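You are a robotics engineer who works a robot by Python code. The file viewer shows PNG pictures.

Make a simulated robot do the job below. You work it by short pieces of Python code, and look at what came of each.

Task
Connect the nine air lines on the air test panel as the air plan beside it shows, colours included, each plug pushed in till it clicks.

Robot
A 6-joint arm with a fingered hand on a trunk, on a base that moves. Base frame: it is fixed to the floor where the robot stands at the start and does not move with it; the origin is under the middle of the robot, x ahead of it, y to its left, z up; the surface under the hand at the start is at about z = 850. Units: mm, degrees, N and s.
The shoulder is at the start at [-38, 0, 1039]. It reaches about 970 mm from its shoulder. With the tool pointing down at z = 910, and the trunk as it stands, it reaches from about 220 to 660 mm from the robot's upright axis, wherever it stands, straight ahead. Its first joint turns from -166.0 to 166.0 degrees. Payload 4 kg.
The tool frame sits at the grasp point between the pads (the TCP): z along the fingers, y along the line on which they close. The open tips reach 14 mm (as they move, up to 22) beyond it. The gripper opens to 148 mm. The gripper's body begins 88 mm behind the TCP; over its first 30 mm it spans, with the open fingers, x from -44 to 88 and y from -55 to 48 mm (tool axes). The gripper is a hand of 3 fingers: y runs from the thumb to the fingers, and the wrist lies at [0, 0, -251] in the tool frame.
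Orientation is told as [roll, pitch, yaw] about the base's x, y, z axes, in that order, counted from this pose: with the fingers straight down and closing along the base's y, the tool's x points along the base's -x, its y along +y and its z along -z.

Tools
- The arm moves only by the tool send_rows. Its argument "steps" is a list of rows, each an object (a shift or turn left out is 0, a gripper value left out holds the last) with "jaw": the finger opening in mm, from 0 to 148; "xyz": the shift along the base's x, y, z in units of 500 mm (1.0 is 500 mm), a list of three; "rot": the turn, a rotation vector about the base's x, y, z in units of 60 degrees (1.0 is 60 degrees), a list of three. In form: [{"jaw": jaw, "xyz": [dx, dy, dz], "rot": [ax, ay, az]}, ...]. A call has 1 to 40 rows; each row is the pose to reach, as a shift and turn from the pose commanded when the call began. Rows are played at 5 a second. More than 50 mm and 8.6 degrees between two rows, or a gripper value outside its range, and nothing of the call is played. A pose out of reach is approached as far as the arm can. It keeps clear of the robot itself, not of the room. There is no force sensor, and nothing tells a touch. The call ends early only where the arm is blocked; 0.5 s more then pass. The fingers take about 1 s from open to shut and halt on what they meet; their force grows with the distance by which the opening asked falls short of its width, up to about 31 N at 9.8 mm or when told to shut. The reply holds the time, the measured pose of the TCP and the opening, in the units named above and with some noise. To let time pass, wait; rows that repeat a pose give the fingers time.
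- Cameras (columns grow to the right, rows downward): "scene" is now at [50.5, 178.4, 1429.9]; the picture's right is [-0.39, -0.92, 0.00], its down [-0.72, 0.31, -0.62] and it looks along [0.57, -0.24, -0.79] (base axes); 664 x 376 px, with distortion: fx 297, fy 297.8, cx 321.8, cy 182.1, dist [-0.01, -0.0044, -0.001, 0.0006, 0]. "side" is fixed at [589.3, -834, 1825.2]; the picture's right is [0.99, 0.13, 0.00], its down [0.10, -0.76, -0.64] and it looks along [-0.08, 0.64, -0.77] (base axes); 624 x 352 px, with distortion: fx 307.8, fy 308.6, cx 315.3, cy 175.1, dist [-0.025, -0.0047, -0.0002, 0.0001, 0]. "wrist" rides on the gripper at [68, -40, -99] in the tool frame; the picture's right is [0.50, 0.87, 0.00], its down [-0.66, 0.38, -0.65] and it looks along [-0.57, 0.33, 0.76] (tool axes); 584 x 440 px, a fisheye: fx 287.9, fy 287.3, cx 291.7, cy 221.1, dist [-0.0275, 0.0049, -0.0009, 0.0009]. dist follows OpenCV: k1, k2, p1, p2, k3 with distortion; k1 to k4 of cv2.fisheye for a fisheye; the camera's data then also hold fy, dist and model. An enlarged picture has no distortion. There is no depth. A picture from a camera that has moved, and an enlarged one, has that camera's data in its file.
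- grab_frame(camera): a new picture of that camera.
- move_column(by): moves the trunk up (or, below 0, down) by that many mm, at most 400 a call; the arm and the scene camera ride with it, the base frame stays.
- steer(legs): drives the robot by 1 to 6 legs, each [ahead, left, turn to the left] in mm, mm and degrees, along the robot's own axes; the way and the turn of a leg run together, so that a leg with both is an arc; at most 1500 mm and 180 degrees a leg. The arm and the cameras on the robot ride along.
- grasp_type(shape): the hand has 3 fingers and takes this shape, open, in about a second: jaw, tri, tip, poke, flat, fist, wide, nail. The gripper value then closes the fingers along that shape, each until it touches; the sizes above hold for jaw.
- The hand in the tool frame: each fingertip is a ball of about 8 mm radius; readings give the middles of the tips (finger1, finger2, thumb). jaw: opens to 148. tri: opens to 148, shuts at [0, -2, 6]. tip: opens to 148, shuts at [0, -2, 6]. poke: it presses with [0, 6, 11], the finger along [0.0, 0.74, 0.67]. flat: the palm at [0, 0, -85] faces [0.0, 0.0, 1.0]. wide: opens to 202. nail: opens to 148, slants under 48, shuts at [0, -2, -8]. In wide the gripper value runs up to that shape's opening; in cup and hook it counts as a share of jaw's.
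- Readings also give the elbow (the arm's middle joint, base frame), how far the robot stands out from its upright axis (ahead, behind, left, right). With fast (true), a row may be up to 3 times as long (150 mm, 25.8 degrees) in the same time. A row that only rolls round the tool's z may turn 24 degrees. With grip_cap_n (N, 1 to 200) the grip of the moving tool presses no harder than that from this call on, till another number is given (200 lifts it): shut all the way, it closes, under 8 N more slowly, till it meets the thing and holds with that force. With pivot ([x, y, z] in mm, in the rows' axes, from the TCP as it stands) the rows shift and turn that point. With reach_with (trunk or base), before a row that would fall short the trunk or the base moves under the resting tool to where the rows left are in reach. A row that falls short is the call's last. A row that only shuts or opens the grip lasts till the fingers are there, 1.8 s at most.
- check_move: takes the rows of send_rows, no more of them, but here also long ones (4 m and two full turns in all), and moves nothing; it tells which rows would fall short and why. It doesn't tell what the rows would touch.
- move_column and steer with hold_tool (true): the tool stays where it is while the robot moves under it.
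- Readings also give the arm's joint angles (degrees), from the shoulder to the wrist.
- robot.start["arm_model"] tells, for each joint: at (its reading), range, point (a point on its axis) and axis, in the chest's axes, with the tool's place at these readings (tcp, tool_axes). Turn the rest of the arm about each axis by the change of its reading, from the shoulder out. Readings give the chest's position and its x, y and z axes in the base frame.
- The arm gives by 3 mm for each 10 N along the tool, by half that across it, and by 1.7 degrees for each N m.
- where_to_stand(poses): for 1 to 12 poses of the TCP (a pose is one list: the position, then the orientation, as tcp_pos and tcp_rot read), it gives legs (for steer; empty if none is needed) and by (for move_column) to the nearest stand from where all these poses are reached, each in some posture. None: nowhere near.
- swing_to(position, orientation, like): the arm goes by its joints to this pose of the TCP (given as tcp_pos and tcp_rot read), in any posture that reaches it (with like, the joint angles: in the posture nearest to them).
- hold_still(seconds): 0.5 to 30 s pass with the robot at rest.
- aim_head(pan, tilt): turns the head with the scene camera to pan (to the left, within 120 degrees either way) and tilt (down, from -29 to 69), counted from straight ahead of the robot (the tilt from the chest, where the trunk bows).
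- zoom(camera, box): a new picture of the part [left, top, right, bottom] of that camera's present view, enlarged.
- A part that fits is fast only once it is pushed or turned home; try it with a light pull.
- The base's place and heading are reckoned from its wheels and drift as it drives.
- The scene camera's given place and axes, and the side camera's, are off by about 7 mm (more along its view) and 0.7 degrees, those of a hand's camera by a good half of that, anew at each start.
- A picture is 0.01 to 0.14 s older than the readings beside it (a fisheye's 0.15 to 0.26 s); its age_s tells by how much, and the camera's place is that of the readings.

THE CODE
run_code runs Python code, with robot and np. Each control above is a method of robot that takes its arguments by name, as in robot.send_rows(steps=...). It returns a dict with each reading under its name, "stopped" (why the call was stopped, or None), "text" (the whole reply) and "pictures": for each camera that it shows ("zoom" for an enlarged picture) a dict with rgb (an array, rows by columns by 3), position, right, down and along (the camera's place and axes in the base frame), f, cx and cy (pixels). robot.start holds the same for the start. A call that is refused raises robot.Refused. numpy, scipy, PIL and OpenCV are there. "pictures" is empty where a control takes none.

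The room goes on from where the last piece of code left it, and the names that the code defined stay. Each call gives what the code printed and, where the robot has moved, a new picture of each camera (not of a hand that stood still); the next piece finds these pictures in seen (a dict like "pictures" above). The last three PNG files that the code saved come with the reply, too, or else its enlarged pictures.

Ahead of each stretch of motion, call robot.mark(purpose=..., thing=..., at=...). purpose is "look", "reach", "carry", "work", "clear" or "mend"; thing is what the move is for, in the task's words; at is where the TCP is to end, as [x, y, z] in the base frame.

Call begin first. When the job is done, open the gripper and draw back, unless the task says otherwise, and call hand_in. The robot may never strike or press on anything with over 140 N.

Request:
begin()

```text
The code runs in /workdir/runs/start0.
t: 0.0
tcp_pos: [310.6, 151.4, 1326.6]
tcp_rot: [0.0, -0.1, 0.0]
opening: 147.8
shape: jaw
fingertips: [[71.3, 40.8, 6.1], [-70.9, 41.8, 5.8], [0.3, -81.6, 5.8]]
joint angles: [-32.0, -3.5, 0.0, 61.2, -6.1, 113.1, -60.8]
elbow: [44.0, 9.8, 1404.8]
trunk travel left (down, up): [-190.0, 127.0]
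robot x, y, heading: [-2.1, -2.5, -0.1]
stands out: [393.0, 311.0, 355.0, 260.0]
chest position: [-67.1, 0.3, 1044.4]
chest axes: [[0.9832, 0.0, -0.1825], [0.0, 1.0, 0.0], [0.1825, 0.0, 0.9832]]
head pan, tilt: [-23.2, 52.0]
at 0 s; pictures: scene, wrist, side
```

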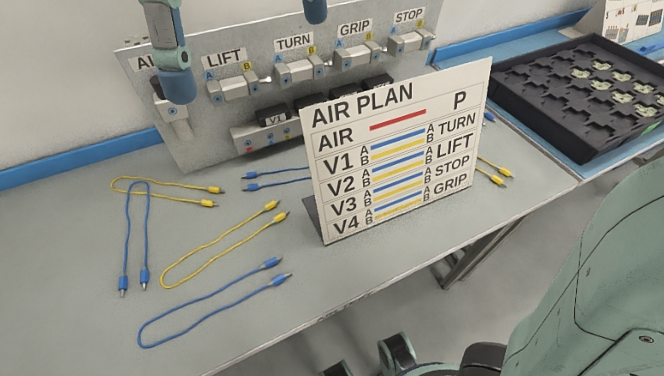

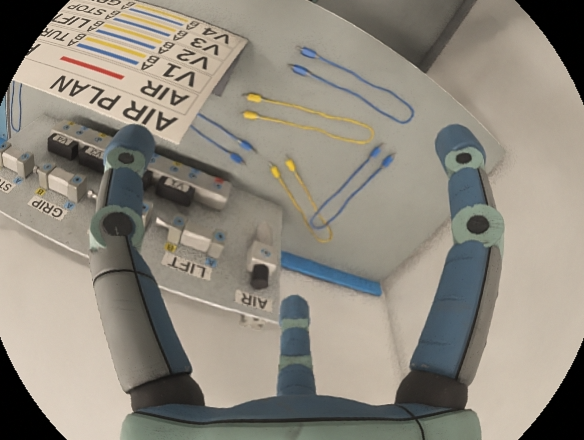

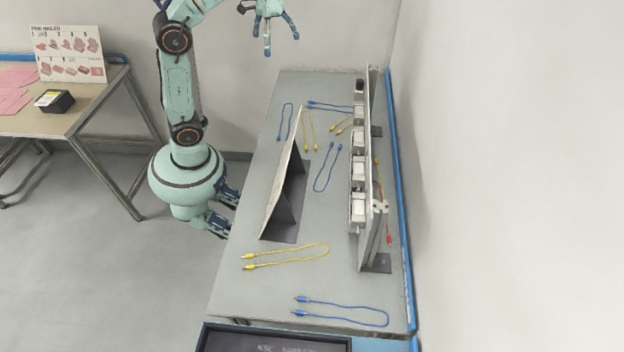

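```python
import json
print({k:v for k,v in robot.start.items() if k not in('pictures','text')})
for k,p in robot.start['pictures'].items():
    print(k,{a:b for a,b in p.items() if a!='rgb'})
r=robot.zoom(camera='scene',box=[280,40,520,260])
r=robot.zoom(camera='scene',box=[110,0,450,190])
r=robot.zoom(camera='side',box=[220,50,440,350])
print(r['text'])
```

```text
{'stopped': None, 't': 0.0, 'tcp_pos': [310.6, 151.4, 1326.6], 'tcp_rot': [0.0, -0.1, 0.0], 'opening': 147.8, 'shape': 'jaw', 'fingertips': [[71.3, 40.8, 6.1], [-70.9, 41.8, 5.8], [0.3, -81.6, 5.8]], 'joint angles': [-32.0, -3.5, 0.0, 61.2, -6.1, 113.1, -60.8], 'elbow': [44.0, 9.8, 1404.8], 'trunk travel left (down, up)': [-190.0, 127.0], 'robot x, y, heading': [-2.1, -2.5, -0.1], 'stands out': [393.0, 311.0, 355.0, 260.0], 'chest position': [-67.1, 0.3, 1044.4], 'chest axes': [[0.9832, 0.0, -0.1825], [0.0, 1.0, 0.0], [0.1825, 0.0, 0.9832]], 'head pan, tilt': [-23.2, 52.0], 'arm_model': {'at': [-32.03, -3.47, 0.0, 61.22, -6.06, 113.13, -60.78], 'range': [[-164.0, 164.0], [-84.0, 118.0], [0.0, 0.0], [2.0, 147.0], [-164.0, 164.0], [-115.0, 115.0], [-172.0, 172.0]], 'point': [[30.0, 0.0, -167.5], [30.0, 0.0, 0.0], [24.2, -3.6, 112.1], [43.0, 8.1, 376.0], [105.1, 47.0, 467.2], [273.6, 152.4, 592.5], [286.4, 152.4, 523.7]], 'axis': [[0.0, 0.0, -1.0], [-0.5304, 0.8478, 0.0], [0.0, 0.0, 0.0], [-0.5304, 0.8478, 0.0], [0.717, 0.4486, 0.5335], [-0.4796, 0.8729, -0.0894], [0.1834, 0.0001, -0.983]], 'slides': [False, False, False, False, False, False, False], 'tcp': [319.6, 152.4, 346.1], 'tool_axes': [[-0.983, 0.0003, -0.1834], [0.0003, 1.0, 0.0002], [0.1834, 0.0001, -0.983]]}}
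scene {'position': array([  50.5,  178.4, 1429.9]), 'right': array([-0.3945, -0.9189,  0.    ]), 'down': array([-0.7245,  0.311 , -0.6151]), 'along': array([ 0.5652, -0.2427, -0.7884]), 'f': 297.0, 'cx': 321.8, 'cy': 182.1, 'fy': 297.8, 'dist': array([-0.01  , -0.0044, -0.001 ,  0.0006,  0.    ]), 'model': 'radial', 'age_s': 0.103}
wrist {'position': array([ 241.2,  112.5, 1424.8]), 'right': array([-0.4983,  0.867 , -0.0011]), 'down': array([0.6545, 0.377 , 0.6554]), 'along': array([ 0.5686,  0.3258, -0.7553]), 'f': 287.9, 'cx': 291.7, 'cy': 221.1, 'fy': 287.3, 'dist': array([-0.0275,  0.0049, -0.0009,  0.0009]), 'model': 'fisheye', 'age_s': 0.209}
side {'position': array([ 589.3, -834. , 1825.2]), 'right': array([0.9919, 0.1267, 0.    ]), 'down': array([ 0.0973, -0.7618, -0.6405]), 'along': array([-0.0812,  0.6353, -0.768 ]), 'f': 307.8, 'cx': 315.3, 'cy': 175.1, 'fy': 308.6, 'dist': array([-0.025 , -0.0047, -0.0002,  0.0001,  0.    ]), 'model': 'radial', 'age_s': 0.106}
1.16 times; it has an f, cx and cy of its own
at 0 s; pictures: 002_zoom.png, 003_zoom.png, 004_zoom.png
```

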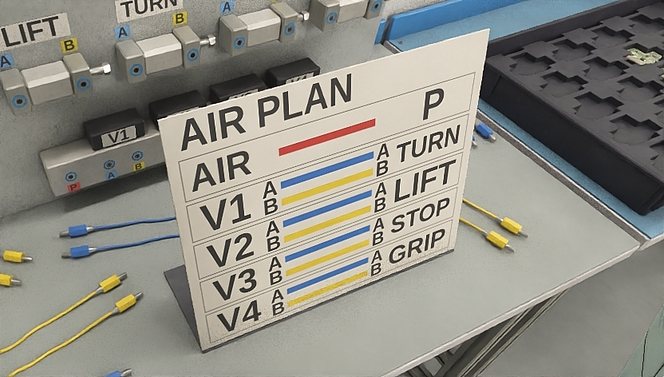

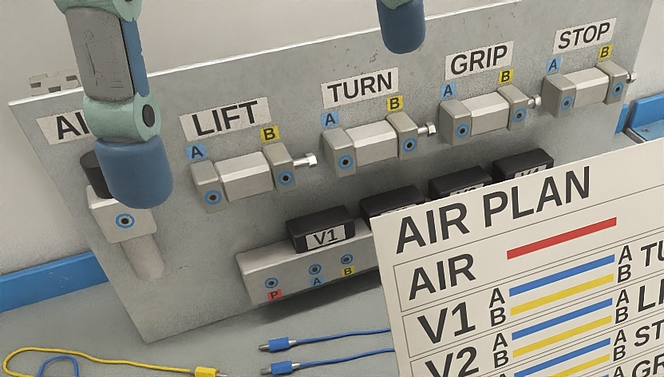

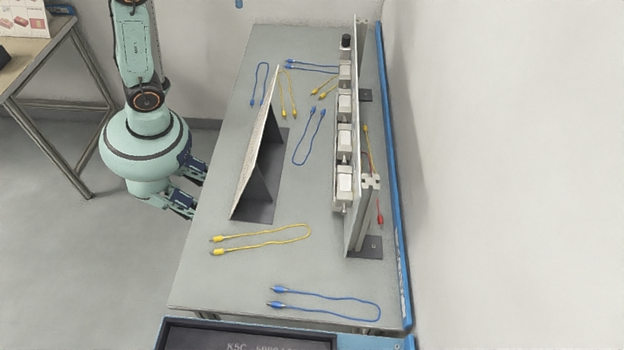

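```python
r=robot.zoom(camera='side',box=[340,140,430,290])
r=robot.zoom(camera='side',box=[260,70,400,200])
r=robot.zoom(camera='side',box=[230,210,420,340])
print({a:b for a,b in r['pictures']['zoom'].items() if a!='rgb'}, r['pictures']['zoom']['rgb'].shape)
```

```text
{'position': array([ 589.3, -834. , 1825.2]), 'right': array([0.9919, 0.1267, 0.    ]), 'down': array([ 0.0973, -0.7618, -0.6405]), 'along': array([-0.0812,  0.6353, -0.768 ]), 'f': 819.5, 'cx': 285.6, 'cy': -92.7, 'age_s': 0.106} (350, 624, 3)
at 0 s; pictures: 005_zoom.png, 006_zoom.png, 007_zoom.png
```

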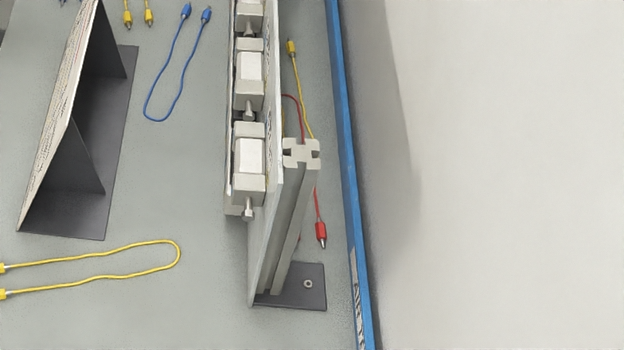

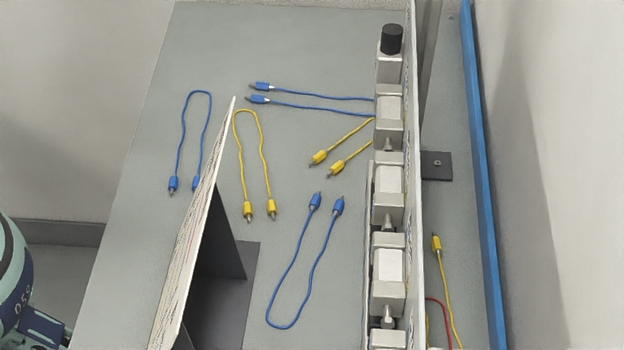

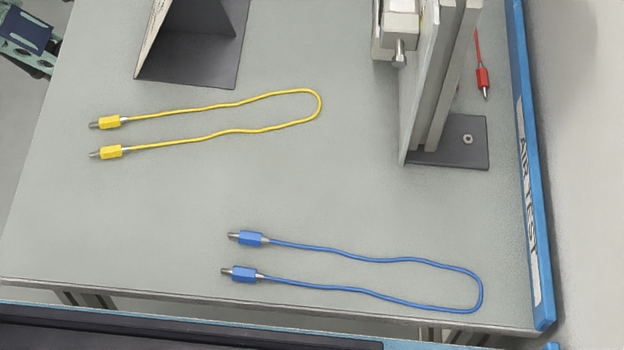

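```python
import cv2, numpy as np
from PIL import Image, ImageDraw
from scipy.spatial.transform import Rotation as Rot
np.set_printoptions(precision=1,suppress=True,linewidth=160)
def Kof(p): return np.array([[p['f'],0,p['cx']],[0,p.get('fy',p['f']),p['cy']],[0,0,1.]])
def Rof(p): return np.array([p['right'],p['down'],p['along']],float).T
def ray(p,u,v):
    pt=np.array([[[u,v]]],float)
    if p.get('model')=='fisheye': n=cv2.fisheye.undistortPoints(pt,Kof(p),np.array(p['dist'],float))[0,0]
    elif p.get('model')=='radial': n=cv2.undistortPoints(pt,Kof(p),np.array(p['dist'],float))[0,0]
    else: n=np.array([(u-p['cx'])/p['f'],(v-p['cy'])/p['f']])
    d=Rof(p)@np.array([n[0],n[1],1]); return np.array(p['position'],float),d/np.linalg.norm(d)
def proj(p,X):
    X=np.atleast_2d(np.array(X,float)); c=(X-p['position'])@Rof(p)
    if p.get('model')=='fisheye': return cv2.fisheye.projectPoints(c[None],np.zeros(3),np.zeros(3),Kof(p),np.array(p['dist'],float))[0][0]
    if p.get('model')=='radial': return cv2.projectPoints(c,np.zeros(3),np.zeros(3),Kof(p),np.array(p['dist'],float))[0][:,0]
    return np.stack([p['f']*c[:,0]/c[:,2]+p['cx'],p['f']*c[:,1]/c[:,2]+p['cy']],1)
def onz(p,u,v,z):
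    o,d=ray(p,u,v); return o+d*(z-o[2])/d[2]
def onplane(p,u,v,P,n):
    o,d=ray(p,u,v); n=np.array(n,float); return o+d*((np.array(P)-o)@n)/(d@n)
def tri(rays):
    A=np.zeros((3,3));b=np.zeros(3)
    for o,d in rays:
        M=np.eye(3)-np.outer(d,d);A+=M;b+=M@o
    X=np.linalg.solve(A,b)
    return X,[float(np.linalg.norm(np.cross(X-o,d)).round(1)) for o,d in rays]
def Z(cam,box):
    return robot.zoom(camera=cam,box=[int(b) for b in box])['pictures']['zoom']
def save(p,name,scale=1,grid=0):
    im=Image.fromarray(p['rgb'] if isinstance(p,dict) else p)
    if scale!=1: im=im.resize((int(im.width*scale),int(im.height*scale)),Image.LANCZOS)
    im.save(name)
S0=robot.start['pictures']
a=Z('scene',[200,90,340,169]); b=Z('scene',[120,40,260,119]); c=Z('scene',[100,160,300,273])
print(a['f'],a['rgb'].shape)
```

```text
1405.2 (377, 664, 3)
at 0 s; pictures: 008_zoom.png, 009_zoom.png, 010_zoom.png
```

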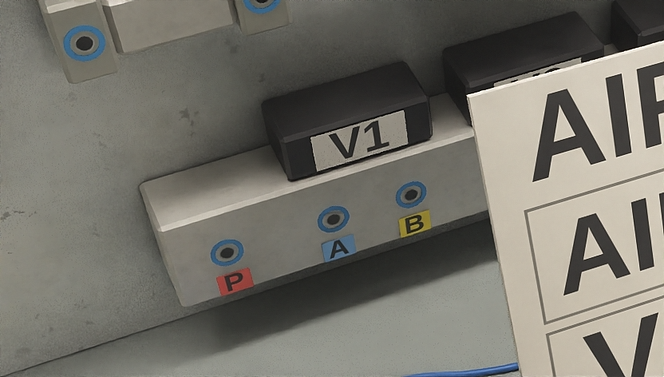

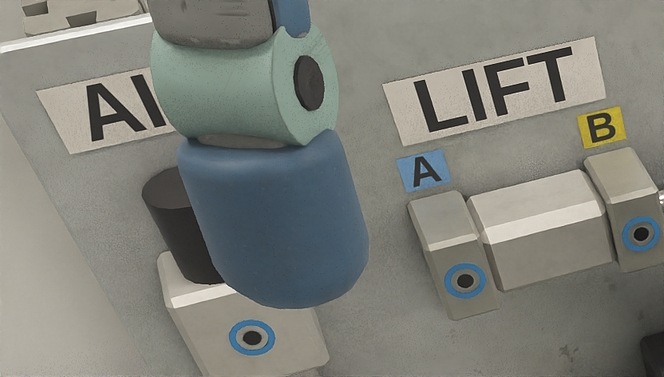

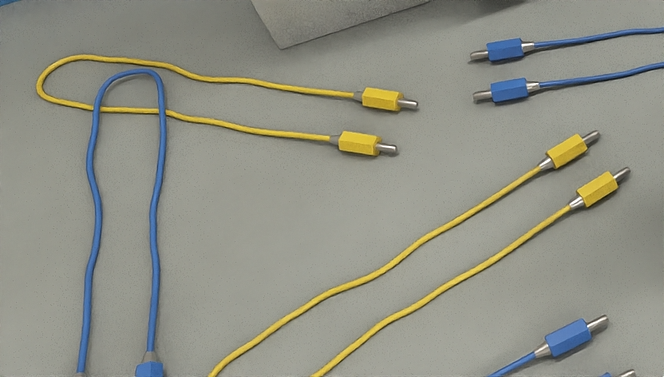

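```python
sc=S0['scene'];sd=S0['side'];wr=S0['wrist']
def topview(p,z,xr=(150,850),yr=(-600,600),s=1.0):
    xs=np.arange(xr[1],xr[0],-1/s); ys=np.arange(yr[1],yr[0],-1/s)
    X,Y=np.meshgrid(xs,ys,indexing='ij')
    P=np.stack([X.ravel(),Y.ravel(),np.full(X.size,z)],1)
    uv=proj(p,P).astype(np.float32).reshape(X.shape+(2,))
    front=((P-p['position'])@p['along']>0).reshape(X.shape)
    im=cv2.remap(p['rgb'],uv[...,0],uv[...,1],cv2.INTER_CUBIC); im[~front]=0
    im=Image.fromarray(im); d=ImageDraw.Draw(im)
    for x in range(int(np.ceil(xr[0]/100))*100,xr[1],100):
        d.line([(0,(xr[1]-x)*s),(12,(xr[1]-x)*s)],fill='red'); d.text((14,(xr[1]-x)*s-5),str(x),fill='red')
        for y in range(int(np.ceil(yr[0]/100))*100,yr[1],100):
            u,v=(yr[1]-y)*s,(xr[1]-x)*s
            d.line([(u-3,v),(u+3,v)],fill='red');d.line([(u,v-3),(u,v+3)],fill='red')
    for y in range(int(np.ceil(yr[0]/100))*100,yr[1],100): d.text(((yr[1]-y)*s-8,2),str(y),fill='red')
    return im
topview(sc,852).save('a.png'); topview(sd,852).save('b.png'); topview(wr,852).save('c.png')
```

```text
at 0 s; pictures: a.png, b.png, c.png
```

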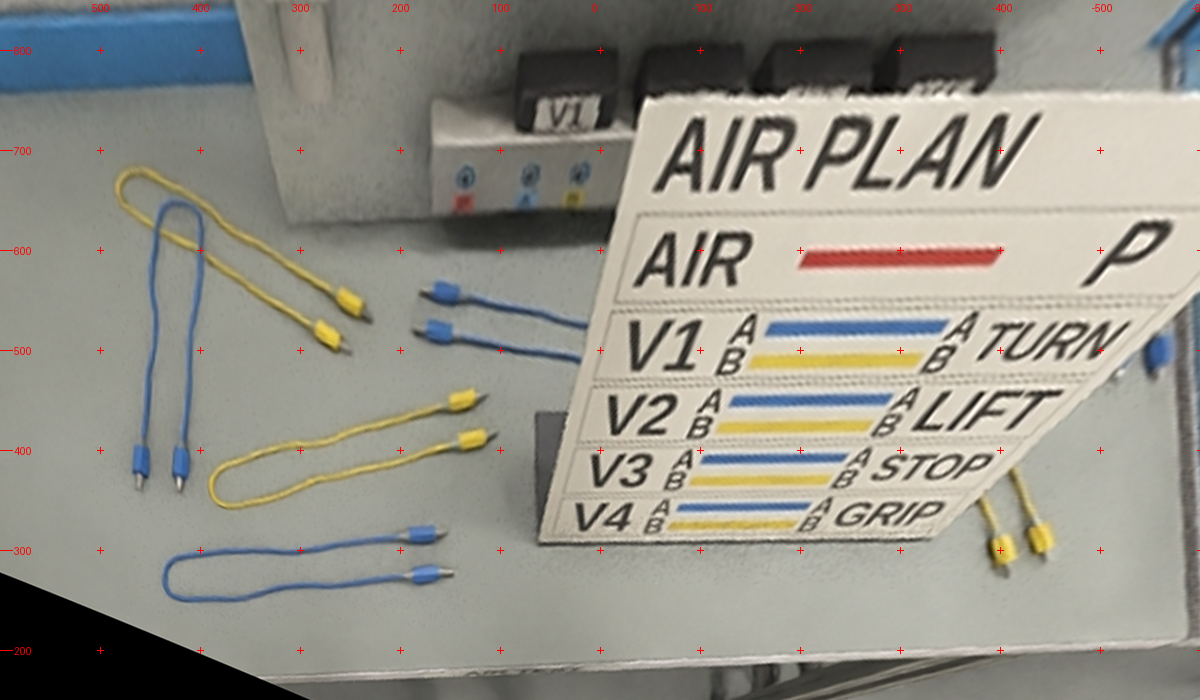

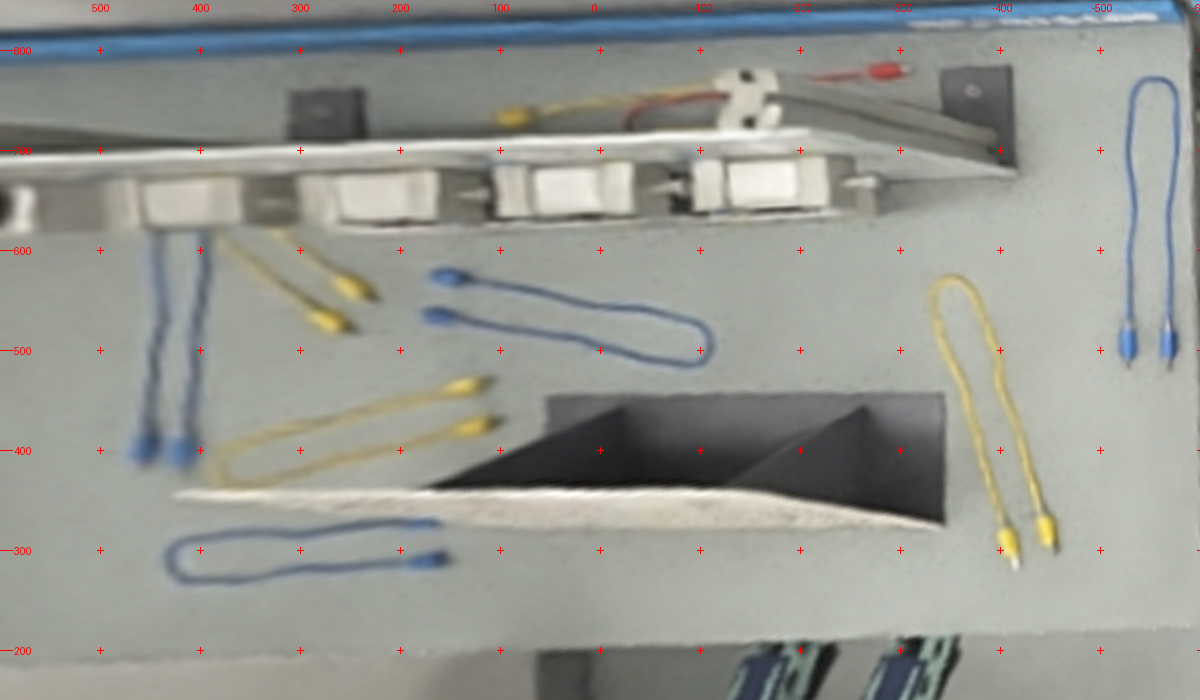

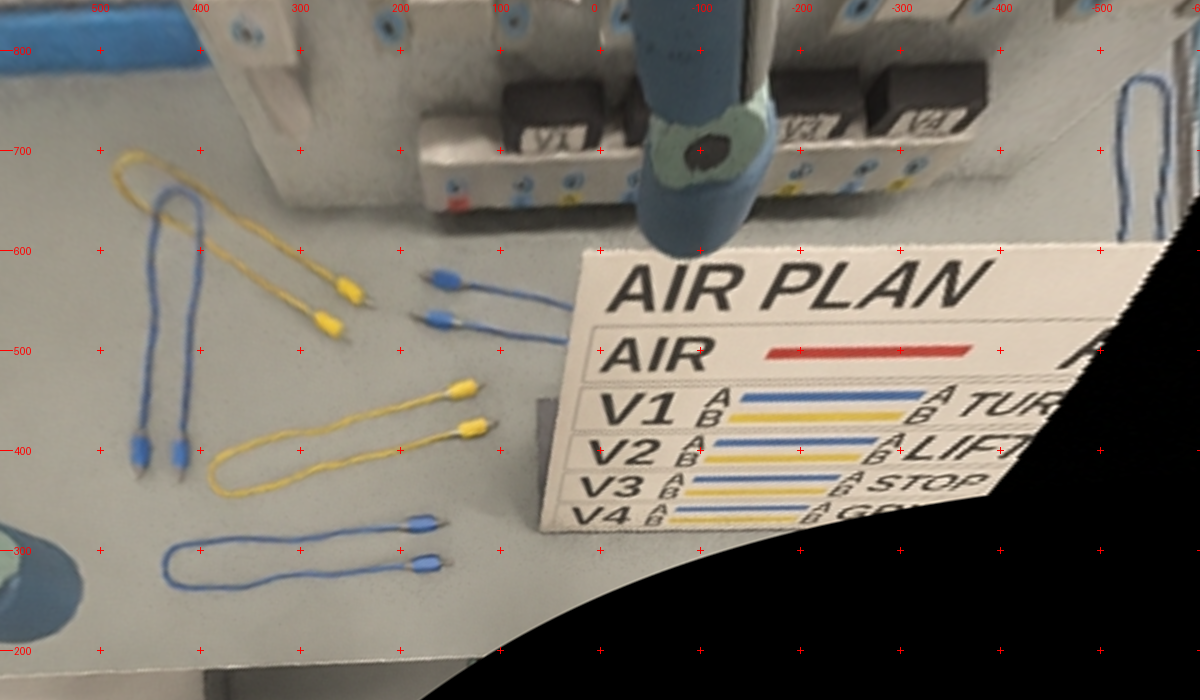

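```python
z1=Z('side',[340,185,440,285]); z2=Z('side',[335,55,435,155]); z3=Z('side',[345,140,415,215])
for z in (z1,z2,z3): print(z['f'],z['cx'],z['cy'])
```

```text
1071.5 50.2 -34.6
1071.5 67.6 420.1
1436.4 9.1 163.9
at 0 s; pictures: 011_zoom.png, 012_zoom.png, 013_zoom.png
```

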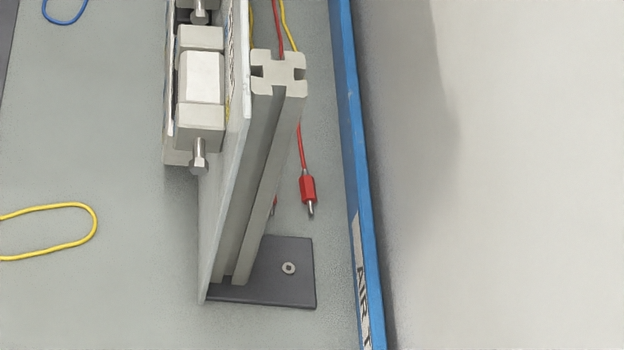

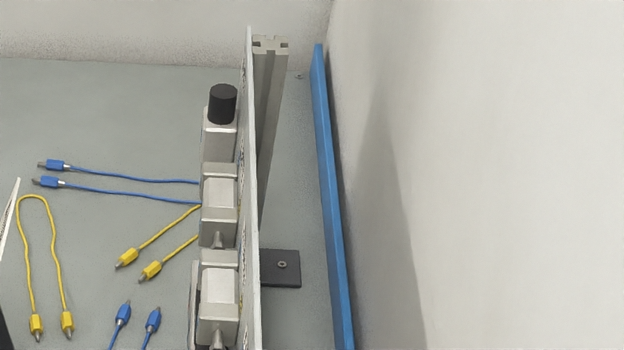

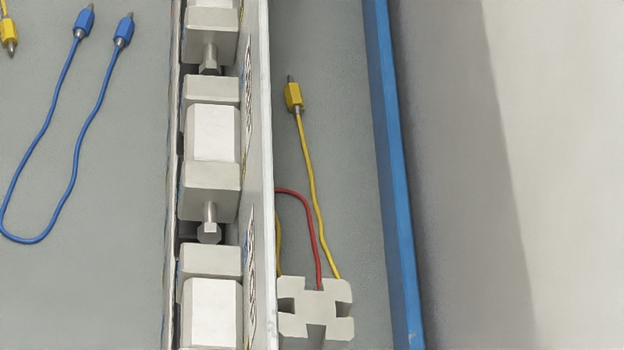

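```python
z4=Z('scene',[90,20,330,190]); z5=Z('scene',[330,0,560,130]); z6=Z('wrist',[130,150,400,350])
for z in (z4,z5,z6): print(z['f'],z['cx'],z['cy'],z['rgb'].shape)
```

```text
651.9 580.8 358.7 (377, 664, 3)
846.5 -23.3 524.0 (377, 664, 3)
517.4 360.7 222.2 (584, 584, 3)
at 0 s; pictures: 014_zoom.png, 015_zoom.png, 016_zoom.png
```

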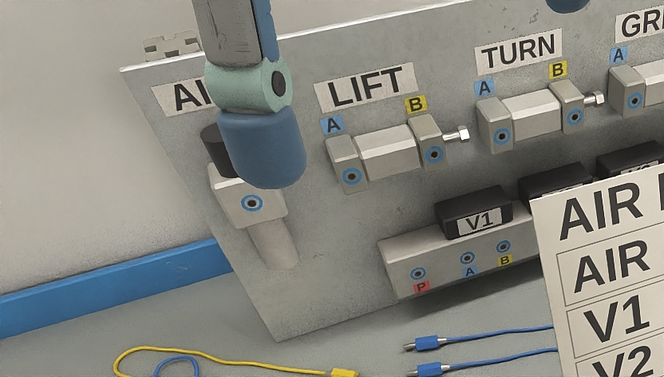

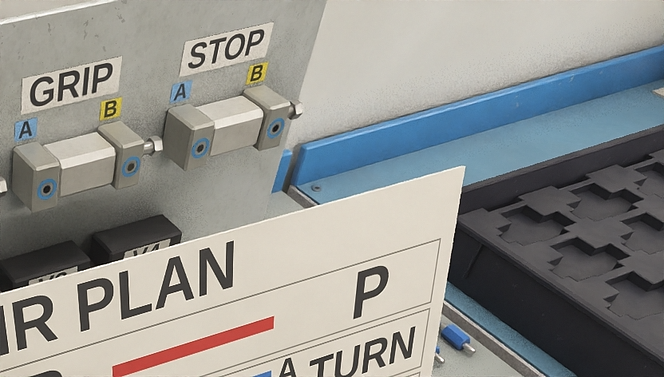

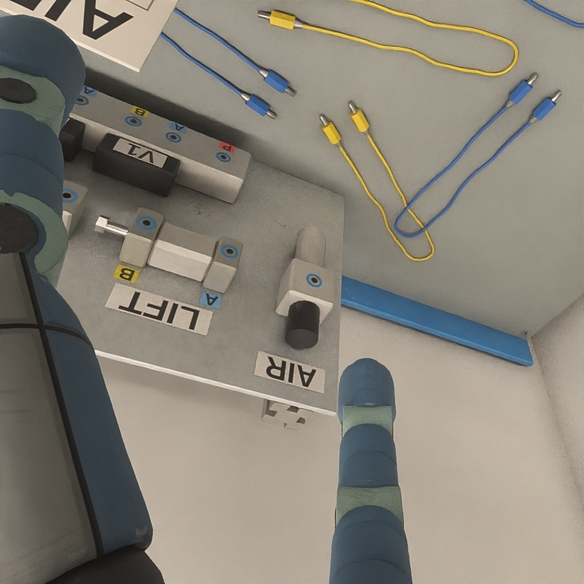

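```python
print('panel TL',tri([ray(z4,120,69),ray(z2,247,27),ray(z6,335,414)]),tri([ray(z4,120,69),ray(z2,247,27)]),tri([ray(z6,335,414),ray(z2,247,27)]))
print('panel BL',onz(z4,279,342,850),onz(z6,344,196,850))
print('panel BR',onz(z1,200,303,850))
print('plug y1 tip',tri([ray(z2,117,267),ray(z6,351,102)]))
print('plug b',tri([ray(z2,38,164),ray(z6,558,92)]))
print('plan TL',tri([ray(z4,530,197),ray(z2,19,178),ray(z6,138,70)]))
print('rail end',tri([ray(z2,319,44),ray(z6,532,364)]), 'rail bottom',onz(z1,358,320,850),onz(z2,335,340,850))
print('foot',onz(z1,316,308,855),onz(z1,312,237,855),onz(z2,301,286,855),onz(z2,300,250,855))
print('red',onz(z1,308,190,857),onz(z1,311,215,857),onz(z1,273,208,857),'yel',onz(z3,293,97,857))
print('post top', [onz(z1,u,v,1200) for u,v in [(251,50),(305,52),(307,96),(251,92),(243,118)]])
print('room corner',onz(z6,535,335,850))
```

```text
panel TL (array([ 650. ,  318. , 1169.4]), [4.4, 0.3, 4.6]) (array([ 649.3,  317.2, 1167.4]), [2.0, 2.0]) (array([ 650.5,  318.6, 1171.5]), [2.4, 2.4])
panel BL [625.7 309.6 850. ] [643.3 315.7 850. ]
panel BR [ 677.9 -418.7  850. ]
plug y1 tip (array([516.5, 256.1, 840.8]), [1.3, 1.3])
plug b (array([377.6, 469.8, 839.7]), [0.6, 0.6])
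plan TL (array([ 423.6,   61.7, 1127.6]), [3.4, 1.0, 2.7])
rail end (array([793.9, 791.5, 878.5]), [0.2, 0.2]) rail bottom [ 824.1 -416.5  850. ] [804.7 146.3 850. ]
foot [ 784.7 -412.   855. ] [ 783.1 -340.6  855. ] [762.3 235.5 855. ] [761.8 307.1 855. ]
red [ 780.1 -290.9  857. ] [ 782.4 -318.1  857. ] [ 745.3 -315.3  857. ] yel [734.   78.7 857. ]
post top [array([ 675.1, -376.6, 1200. ]), array([ 713.3, -373.5, 1200. ]), array([ 713.7, -410.7, 1200. ]), array([ 675.4, -412.3, 1200. ]), array([ 670.2, -434.1, 1200. ])]
room corner [750.9 769.2 850. ]
at 0 s; pictures: none, as the robot has not moved
```

```python
z7=Z('side',[120,0,320,250]); z8=Z('scene',[235,245,305,295]); z9=Z('scene',[100,255,170,305])
for z in (z7,z8,z9): print(z['f'],z['cx'],z['cy'],z['rgb'].shape)
```

```text
424.1 446.2 245.8 (350, 624, 3)
2224.5 721.1 -470.5 (377, 664, 3)
2190.9 1723.0 -539.8 (377, 664, 3)
at 0 s; pictures: 017_zoom.png, 018_zoom.png, 019_zoom.png
```

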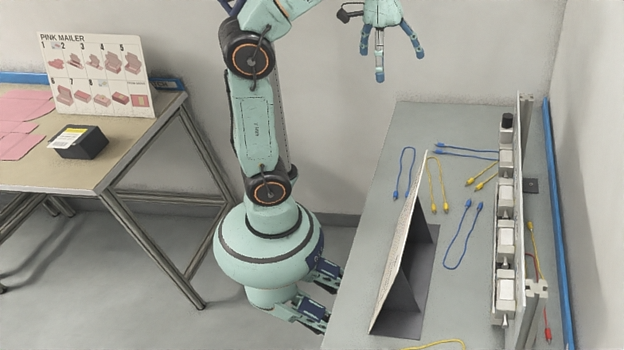

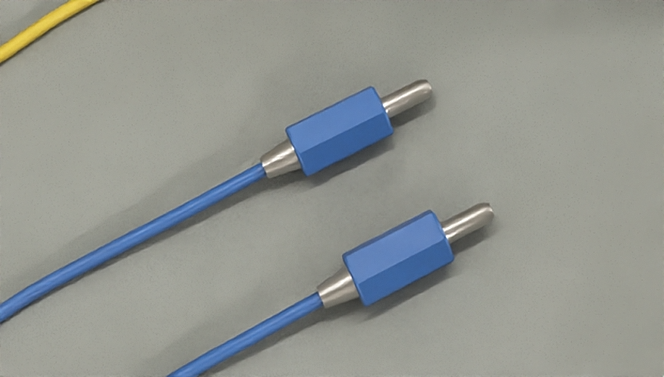

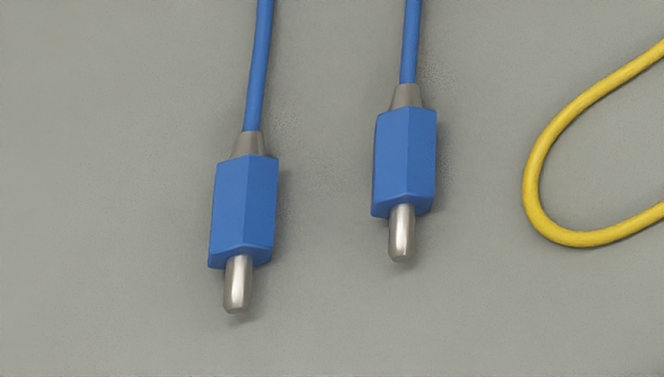

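```python
zz=850
P=lambda p,u,v:onz(p,u,v,zz)
print('hex len',np.linalg.norm(P(z8,296,151)-P(z8,384,110)),'stem',np.linalg.norm(P(z8,431,87)-P(z8,384,110)),'cone',np.linalg.norm(P(z8,264,167)-P(z8,296,151)))
print('hex w',np.linalg.norm(P(z8,287,127)-P(z8,307,177)),'stem d',np.linalg.norm(P(z8,400,90)-P(z8,410,110)),'cable',np.linalg.norm(P(z8,200,194)-P(z8,207,208)))
for nm,a_,b_ in [('AIR',(252,203),(314,281)),('LIFT A',(351,176),(230,251)),('LIFT B',(434,155),(146,223)),('P',(418,273),(224,156)),('V1A',(466,258),(175,136)),('V1B',(503,246),(134,120))]:
    print(nm,tri([ray(z4,*a_),ray(z6,*b_)]))
print(robot.where_to_stand(poses=[[750,-290,865,45,0,0]])['text'])
print(robot.where_to_stand(poses=[[750,-290,865,-45,0,0]])['text'])
print(robot.where_to_stand(poses=[[735,80,865,0,0,0]])['text'])
print(robot.where_to_stand(poses=[[735,80,865,-70,0,0]])['text'])
print(robot.where_to_stand(poses=[[735,80,865,70,0,0]])['text'])
```

```text
hex len 25.63727798661889 stem 14.073253191124012 cone 9.283205083911307
hex w 15.804761479101606 stem d 6.67634645126612 cable 4.546346470383396
AIR (array([ 624.1,  271.3, 1041.4]), [4.9, 4.9])
LIFT A (array([ 630.9,  177.7, 1038.6]), [3.9, 3.9])
LIFT B (array([ 647.8,   91.7, 1027.5]), [3.7, 3.7])
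P (array([632.3, 140.2, 889.8]), [3.6, 3.6])
V1A (array([637.8,  79.8, 886.1]), [2.9, 2.9])
V1B (array([642.2,  31.4, 884. ]), [2.8, 2.8])
legs: [[225.0, -225.0, 0.0]]
by: -100.0
legs: [[225.0, 0.0, 0.0]]
by: -100.0
legs: [[225.0, 0.0, 0.0]]
by: -100.0
legs: [[225.0, 150.0, 0.0]]
by: -100.0
legs: [[225.0, 0.0, 0.0]]
by: -100.0
at 0 s; pictures: scene, wrist, side
```

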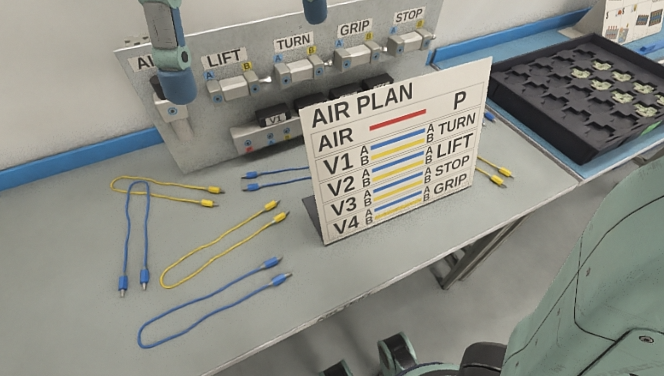

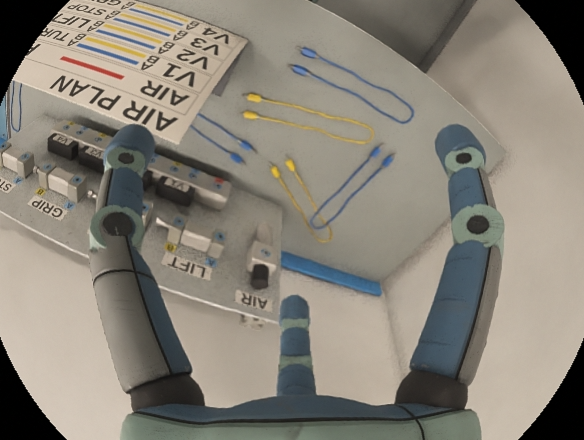

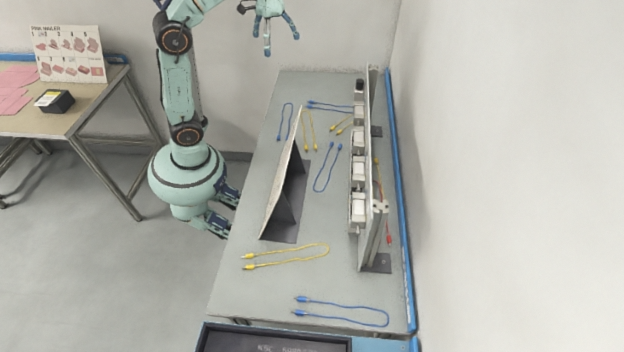

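```python
z10=Z('side',[135,130,275,250]); z11=Z('side',[140,0,320,100]); z12=Z('scene',[300,200,664,376])
for z in (z10,z11,z12): print(z['f'],z['cx'],z['cy'],z['rgb'].shape)
```

```text
891.3 634.4 131.3 (350, 624, 3)
1047.4 607.8 605.5 (350, 624, 3)
524.6 38.8 19.5 (377, 664, 3)
at 0 s; pictures: 026_zoom.png, 027_zoom.png, 028_zoom.png
```

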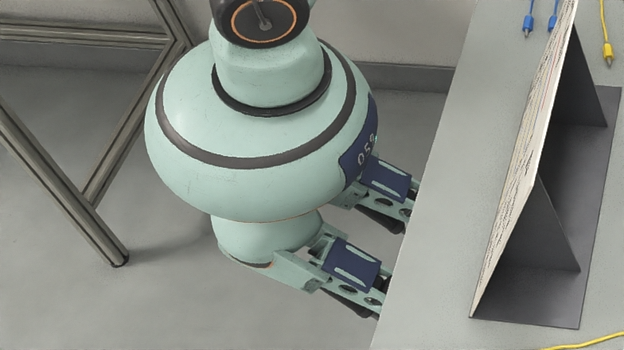

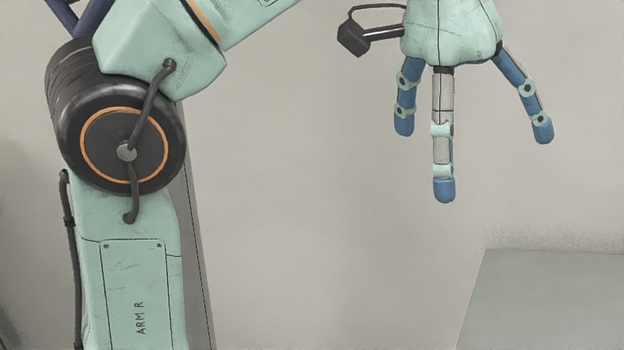

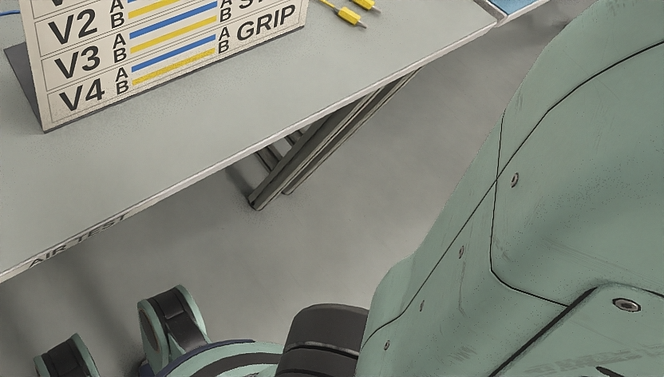

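```python
from scipy.optimize import least_squares
from scipy import ndimage as ndi
def cmask(rgb,col):
    h=cv2.cvtColor(rgb,cv2.COLOR_RGB2HSV).astype(int); H,S,V=h[...,0],h[...,1],h[...,2]
    if col=='b': return (H>=100)&(H<=120)&(S>105)&(V>45)
    if col=='ring': return (H>=92)&(H<=115)&(S>75)&(V>55)
    if col=='y': return (H>=18)&(H<=34)&(S>120)&(V>60)
    if col=='r': return ((H<=8)|(H>=170))&(S>120)&(V>50)
CUR={}
def refresh(cams=('scene','wrist','side')):
    for c in cams: CUR[c]=robot.grab_frame(camera=c)['pictures'][c]
def zoomat(cam,X=None,half=None,uv=None,mm=None):
    p=CUR[cam]; H,W=p['rgb'].shape[:2]
    if uv is None: uv=proj(p,X)[0]
    if mm is not None: half=mm*p['f']/np.linalg.norm(np.array(X)-p['position'])
    if half is None: half=30
    half=max(half,12)
    b=[max(0,uv[0]-half),max(0,uv[1]-half),min(W,uv[0]+half),min(H,uv[1]+half)]
    z=Z(cam,np.round(b)); z['cam']=cam; return z
def findplug(z,X,col,tol=25):
    uv=proj(z,X)[0]; dep=(np.array(X)-z['position'])@z['along']; s=z['f']/dep
    m=cmask(cv2.GaussianBlur(z['rgb'],(0,0),0.8),col).astype(np.uint8)
    m=cv2.morphologyEx(m,cv2.MORPH_CLOSE,np.ones((3,3),np.uint8))
    k=int(8.5*s)|1
    m=cv2.morphologyEx(m,cv2.MORPH_OPEN,cv2.getStructuringElement(cv2.MORPH_ELLIPSE,(k,k)))
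    n,l,st,c=cv2.connectedComponentsWithStats(m)
    if n<2: return None
    i=1+np.argmin(np.linalg.norm(c[1:]-uv,axis=1))
    if np.linalg.norm(c[i]-uv)>tol*s: return None
    return c[i],st[i,4]/s/s
refresh()
plugs={'B1a':(322,174,'b'),'B1b':(284,172,'b'),'B2a':(396,458,'b'),'B2b':(396,419,'b'),'B3a':(567,156,'b'),'B3b':(528,162,'b'),
'Y1a':(459,137,'y'),'Y1b':(420,128,'y'),'Y2a':(557,250,'y'),'Y2b':(524,272,'y'),'Y3a':(303,-405,'y'),'Y3b':(316,-444,'y'),'B4a':(507,-527,'b'),'B4b':(505,-565,'b')}
obs0=[]
for n,(x,y,c) in plugs.items():
    for cam in CUR:
        X=[x,y,855]; uv=proj(CUR[cam],X)[0]; H,W=CUR[cam]['rgb'].shape[:2]
        if not(10<uv[0]<W-10 and 10<uv[1]<H-10): continue
        z=zoomat(cam,X,half=30); f=findplug(z,X,c,tol=19)
        if f is not None:
            obs0.append((n,cam,ray(z,*f[0])[1])); print(n,cam,onz(z,*f[0],855),round(f[1]))
save(CUR['side'],'a.png')
```

```text
B1a scene [313.6 177.6 855. ] 358
B1a side [329.3 176.4 855. ] 154
B1b scene [274.2 174.  855. ] 366
B1b side [292.  169.6 855. ] 263
B2a scene [387.4 456.8 855. ] 415
B2a wrist [399.2 460.7 855. ] 358
B2a side [405.  451.3 855. ] 328
B2b scene [385.  417.4 855. ] 403
B2b wrist [396.7 420.9 855. ] 354
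B2b side [402.6 411.8 855. ] 340
B3a scene [553.5 153.9 855. ] 360
B3a wrist [569.3 155.5 855. ] 349
B3a side [575.3 149.8 855. ] 254
B3b scene [514.7 161.2 855. ] 362
B3b wrist [529.8 162.7 855. ] 353
B3b side [536.1 156.9 855. ] 251
Y1a scene [446.1 137.2 855. ] 364
Y1a wrist [460.2 138.8 855. ] 407
Y1a side [464.4 133.4 855. ] 293
Y1b scene [408.  127.2 855. ] 357
Y1b wrist [421.6 128.8 855. ] 428
Y1b side [425.9 123.3 855. ] 293
Y2a scene [543.9 249.9 855. ] 374
Y2a wrist [559.4 252.2 855. ] 372
Y2a side [566.  242.8 855. ] 335
Y2b scene [511.1 271.9 855. ] 366
Y2b wrist [526.  274.2 855. ] 384
Y2b side [532.4 264.3 855. ] 349
Y3a scene [ 297.3 -398.7  855. ] 436
Y3a side [ 310.3 -410.7  855. ] 372
Y3b scene [ 309.6 -436.1  855. ] 447
Y3b side [ 322.3 -448.8  855. ] 376
B4a side [ 508.7 -529.7  855. ] 373
B4b scene [ 495.4 -555.5  855. ] 371
B4b side [ 507.9 -569.6  855. ] 382
at 0 s; pictures: a.png
```

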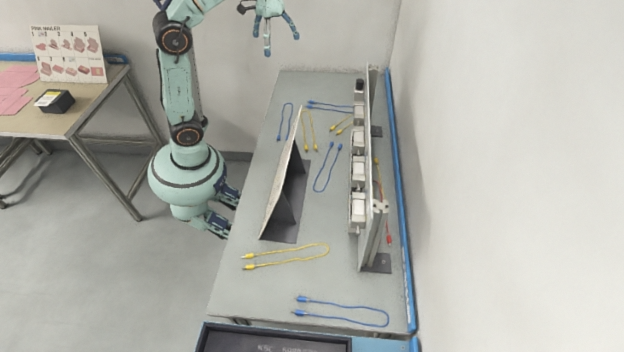

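```python
def Rtool(rpy):
    return Rot.from_euler('xyz',rpy,degrees=True).as_matrix()@np.diag([-1.,1,-1])
def rpy_of(R): return Rot.from_matrix(R@np.diag([-1.,1,-1])).as_euler('xyz',degrees=True)
ST=robot.start
T0=np.array(ST['tcp_pos']);R0=Rtool(ST['tcp_rot'])
tips0=[T0+R0@np.array(t) for t in ST['fingertips']]
def sheet(items,name,cols=4,size=300,marks=True):
    rows=(len(items)+cols-1)//cols
    out=Image.new('RGB',(cols*size,rows*size)); crops=[]
    for i,(z,X,lab) in enumerate(items):
        uv=proj(z,X)[0]; x0,y0=int(uv[0]-size/2),int(uv[1]-size/2)
        im=Image.fromarray(z['rgb']).crop((x0,y0,x0+size,y0+size)); d=ImageDraw.Draw(im)
        if marks:
            u,v=uv[0]-x0,uv[1]-y0
            d.line([(u-4,v),(u+4,v)],fill='red');d.line([(u,v-4),(u,v+4)],fill='red')
        d.text((3,3),lab,fill='red')
        ox,oy=(i%cols)*size,(i//cols)*size
        out.paste(im,(ox,oy)); crops.append((z,x0-ox,y0-oy))
    out.save(name); return crops
it=[]
for cam,X,lab in [('side',tips0[0],'f1'),('side',tips0[1],'f2'),('side',tips0[2],'th'),('scene',tips0[2],'th'),
  ('scene',[650,318,1169],'TL'),('side',[650,318,1169],'TL'),('wrist',[650,318,1169],'TL'),('side',[670,-425,1170],'TR'),
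  ('scene',[424,62,1128],'bTL'),('side',[424,62,1128],'bTL'),('wrist',[424,62,1128],'bTL'),('scene',[425,-335,1128],'bTR'),
  ('side',[425,-335,1128],'bTR'),('scene',[315,58,850],'bBL'),('wrist',[315,58,850],'bBL'),('side',[325,-340,850],'bBR')]:
    it.append((zoomat(cam,X,half=30),X,cam+' '+lab))
cr=sheet(it,'a.png')
```

```text
at 0 s; pictures: a.png
```

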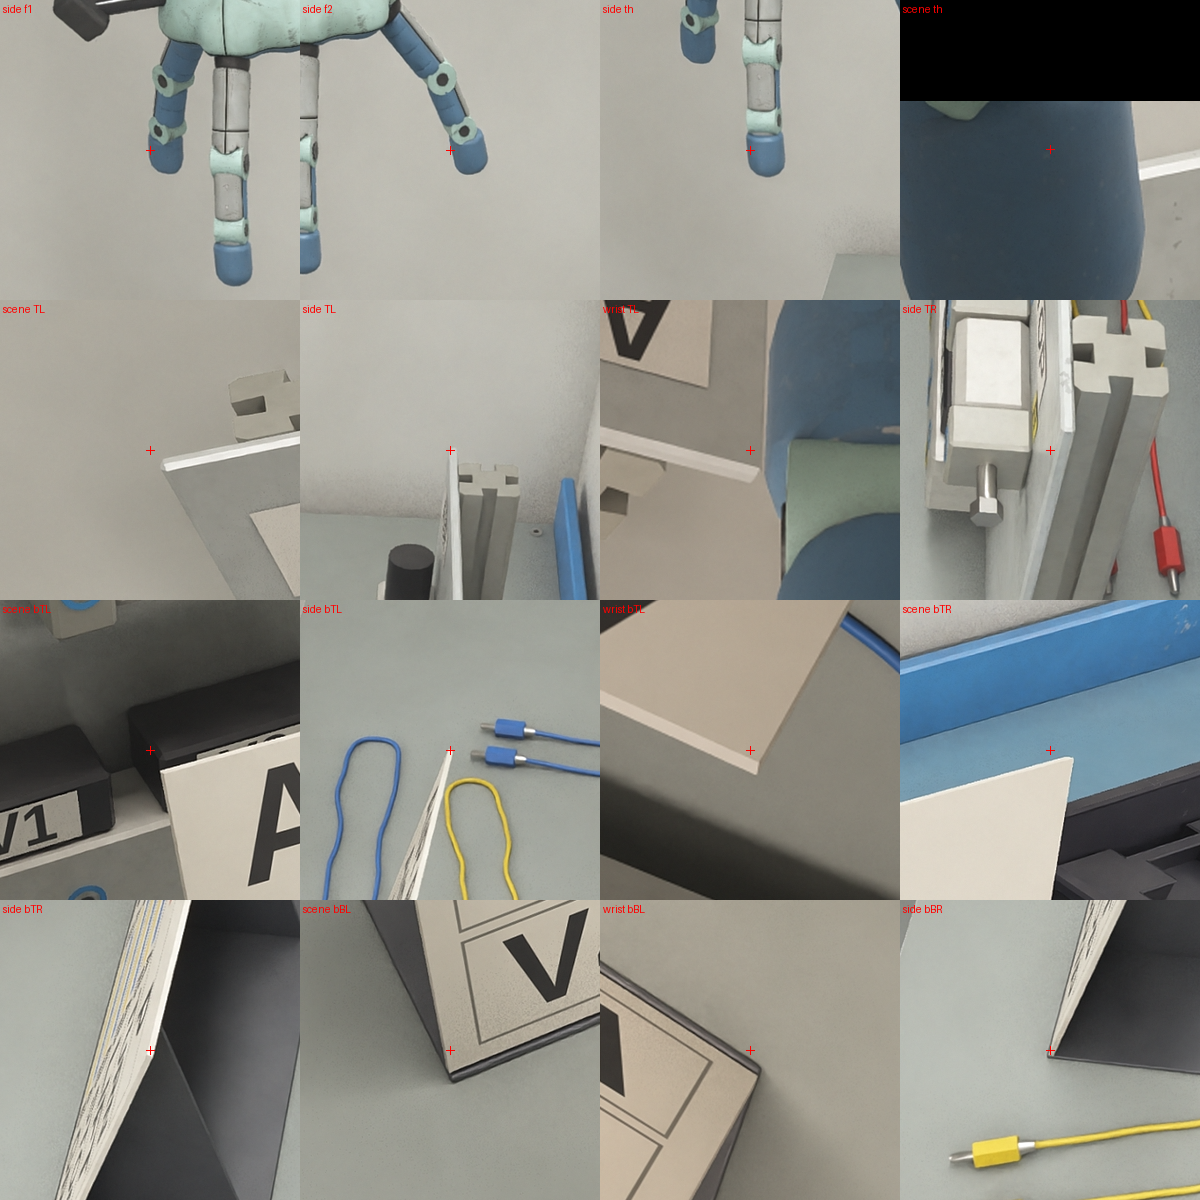

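```python
def cray(cr,i,u,v):
    z,dx,dy=cr[i]; return ray(z,u+dx,v+dy)[1]
obs1=list(obs0)
obs1=[o for o in obs1 if not(o[0]=='B1a' and o[1]=='side')]
for n,i,u,v in [('f1',0,166,160),('f2',1,470,160),('th',2,766,162),('TL',4,164,467),('TL',5,452,458),('TL',6,757,473),
   ('bTL',8,162,771),('bTL',9,449,753),('bTL',10,758,767),('bTR',11,1072,759),('bTR',12,152,1056),('bBL',13,452,1080),('bBL',14,761,1070)]:
    obs1.append((n,cr[i][0]['cam'],cray(cr,i,u,v)))
obs1.append(('f1','scene',ray(b,283,243)[1]))
def findring(z,X,tol=12):
    uv=proj(z,X)[0]; dep=(np.array(X)-z['position'])@z['along']; s=z['f']/dep
    m=cmask(cv2.GaussianBlur(z['rgb'],(0,0),0.8),'ring').astype(np.uint8)
    cs,hi=cv2.findContours(m,cv2.RETR_CCOMP,cv2.CHAIN_APPROX_NONE)
    best=None
    if hi is None: return None
    for c,h in zip(cs,hi[0]):
        if h[3]!=-1 or h[2]==-1 or len(c)<20: continue
        e=cv2.fitEllipse(c); big=max(e[1])/s
        if not 11<big<26: continue
        if abs(cv2.contourArea(c)/(np.pi*e[1][0]*e[1][1]/4)-1)>0.05: continue
        d=np.linalg.norm(np.array(e[0])-uv)/s
        if d<tol and (best is None or d<best[0]): best=(d,np.array(e[0]),big)
    return None if best is None else (best[1],best[2])
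sock0={'AIR':(252,203),'LA':(351,176),'LB':(434,155),'TA':(502,136),'TB':(575,117),'GA':(634,101),'P':(418,273),'V1A':(466,258),'V1B':(503,246)}
SG={n:onplane(z4,*uv,[605,0,0],[1,0.028,0]) for n,uv in sock0.items()}
for n,uv in {'GB':(131,167),'SA':(202,148),'SB':(276,128)}.items(): SG[n]=onplane(z5,*uv,[605,0,0],[1,0.028,0])
for n,X in SG.items():
    for cam in ('scene','wrist'):
        uv=proj(CUR[cam],X)[0]
        if uv[0]<15: continue
        z=zoomat(cam,X,half=30); f=findring(z,X,20)
        if f is not None: obs1.append((n,cam,ray(z,*f[0])[1])); print(n,cam,onplane(z,*f[0],[605,0,0],[1,0.028,0]),round(f[1],1))
```

```text
AIR scene [ 597.6  264.  1055.9] 19.0
AIR wrist [ 597.6  262.8 1071.1] 17.0
LA scene [ 600.1  174.2 1056.5] 17.8
LA wrist [ 600.1  174.8 1072.6] 17.4
LB scene [ 602.3   94.7 1057.1] 17.2
LB wrist [ 602.3   97.  1074. ] 18.5
TA scene [ 604.3   25.3 1057.8] 17.2
TB scene [ 606.5  -53.6 1058.5] 17.7
GA scene [ 608.4 -122.4 1059.1] 18.0
GA wrist [ 608.2 -114.4 1077.5] 23.6
P scene [601.1 139.4 916.5] 17.2
P wrist [601.1 140.3 937.4] 17.6
V1A scene [602.7  81.7 917.1] 16.8
V1A wrist [602.6  84.1 938.7] 18.1
V1B scene [603.9  38.  917.7] 16.9
V1B wrist [603.8  41.4 939.6] 18.7
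GB scene [ 610.6 -200.8 1059.6] 18.6
GB wrist [ 610.3 -190.4 1078.7] 26.0
SA scene [ 612.5 -269.  1060.3] 19.0
SB scene [ 614.7 -347.  1060.9] 19.6
at 0 s; pictures: 108_zoom.png, 109_zoom.png, 110_zoom.png
```

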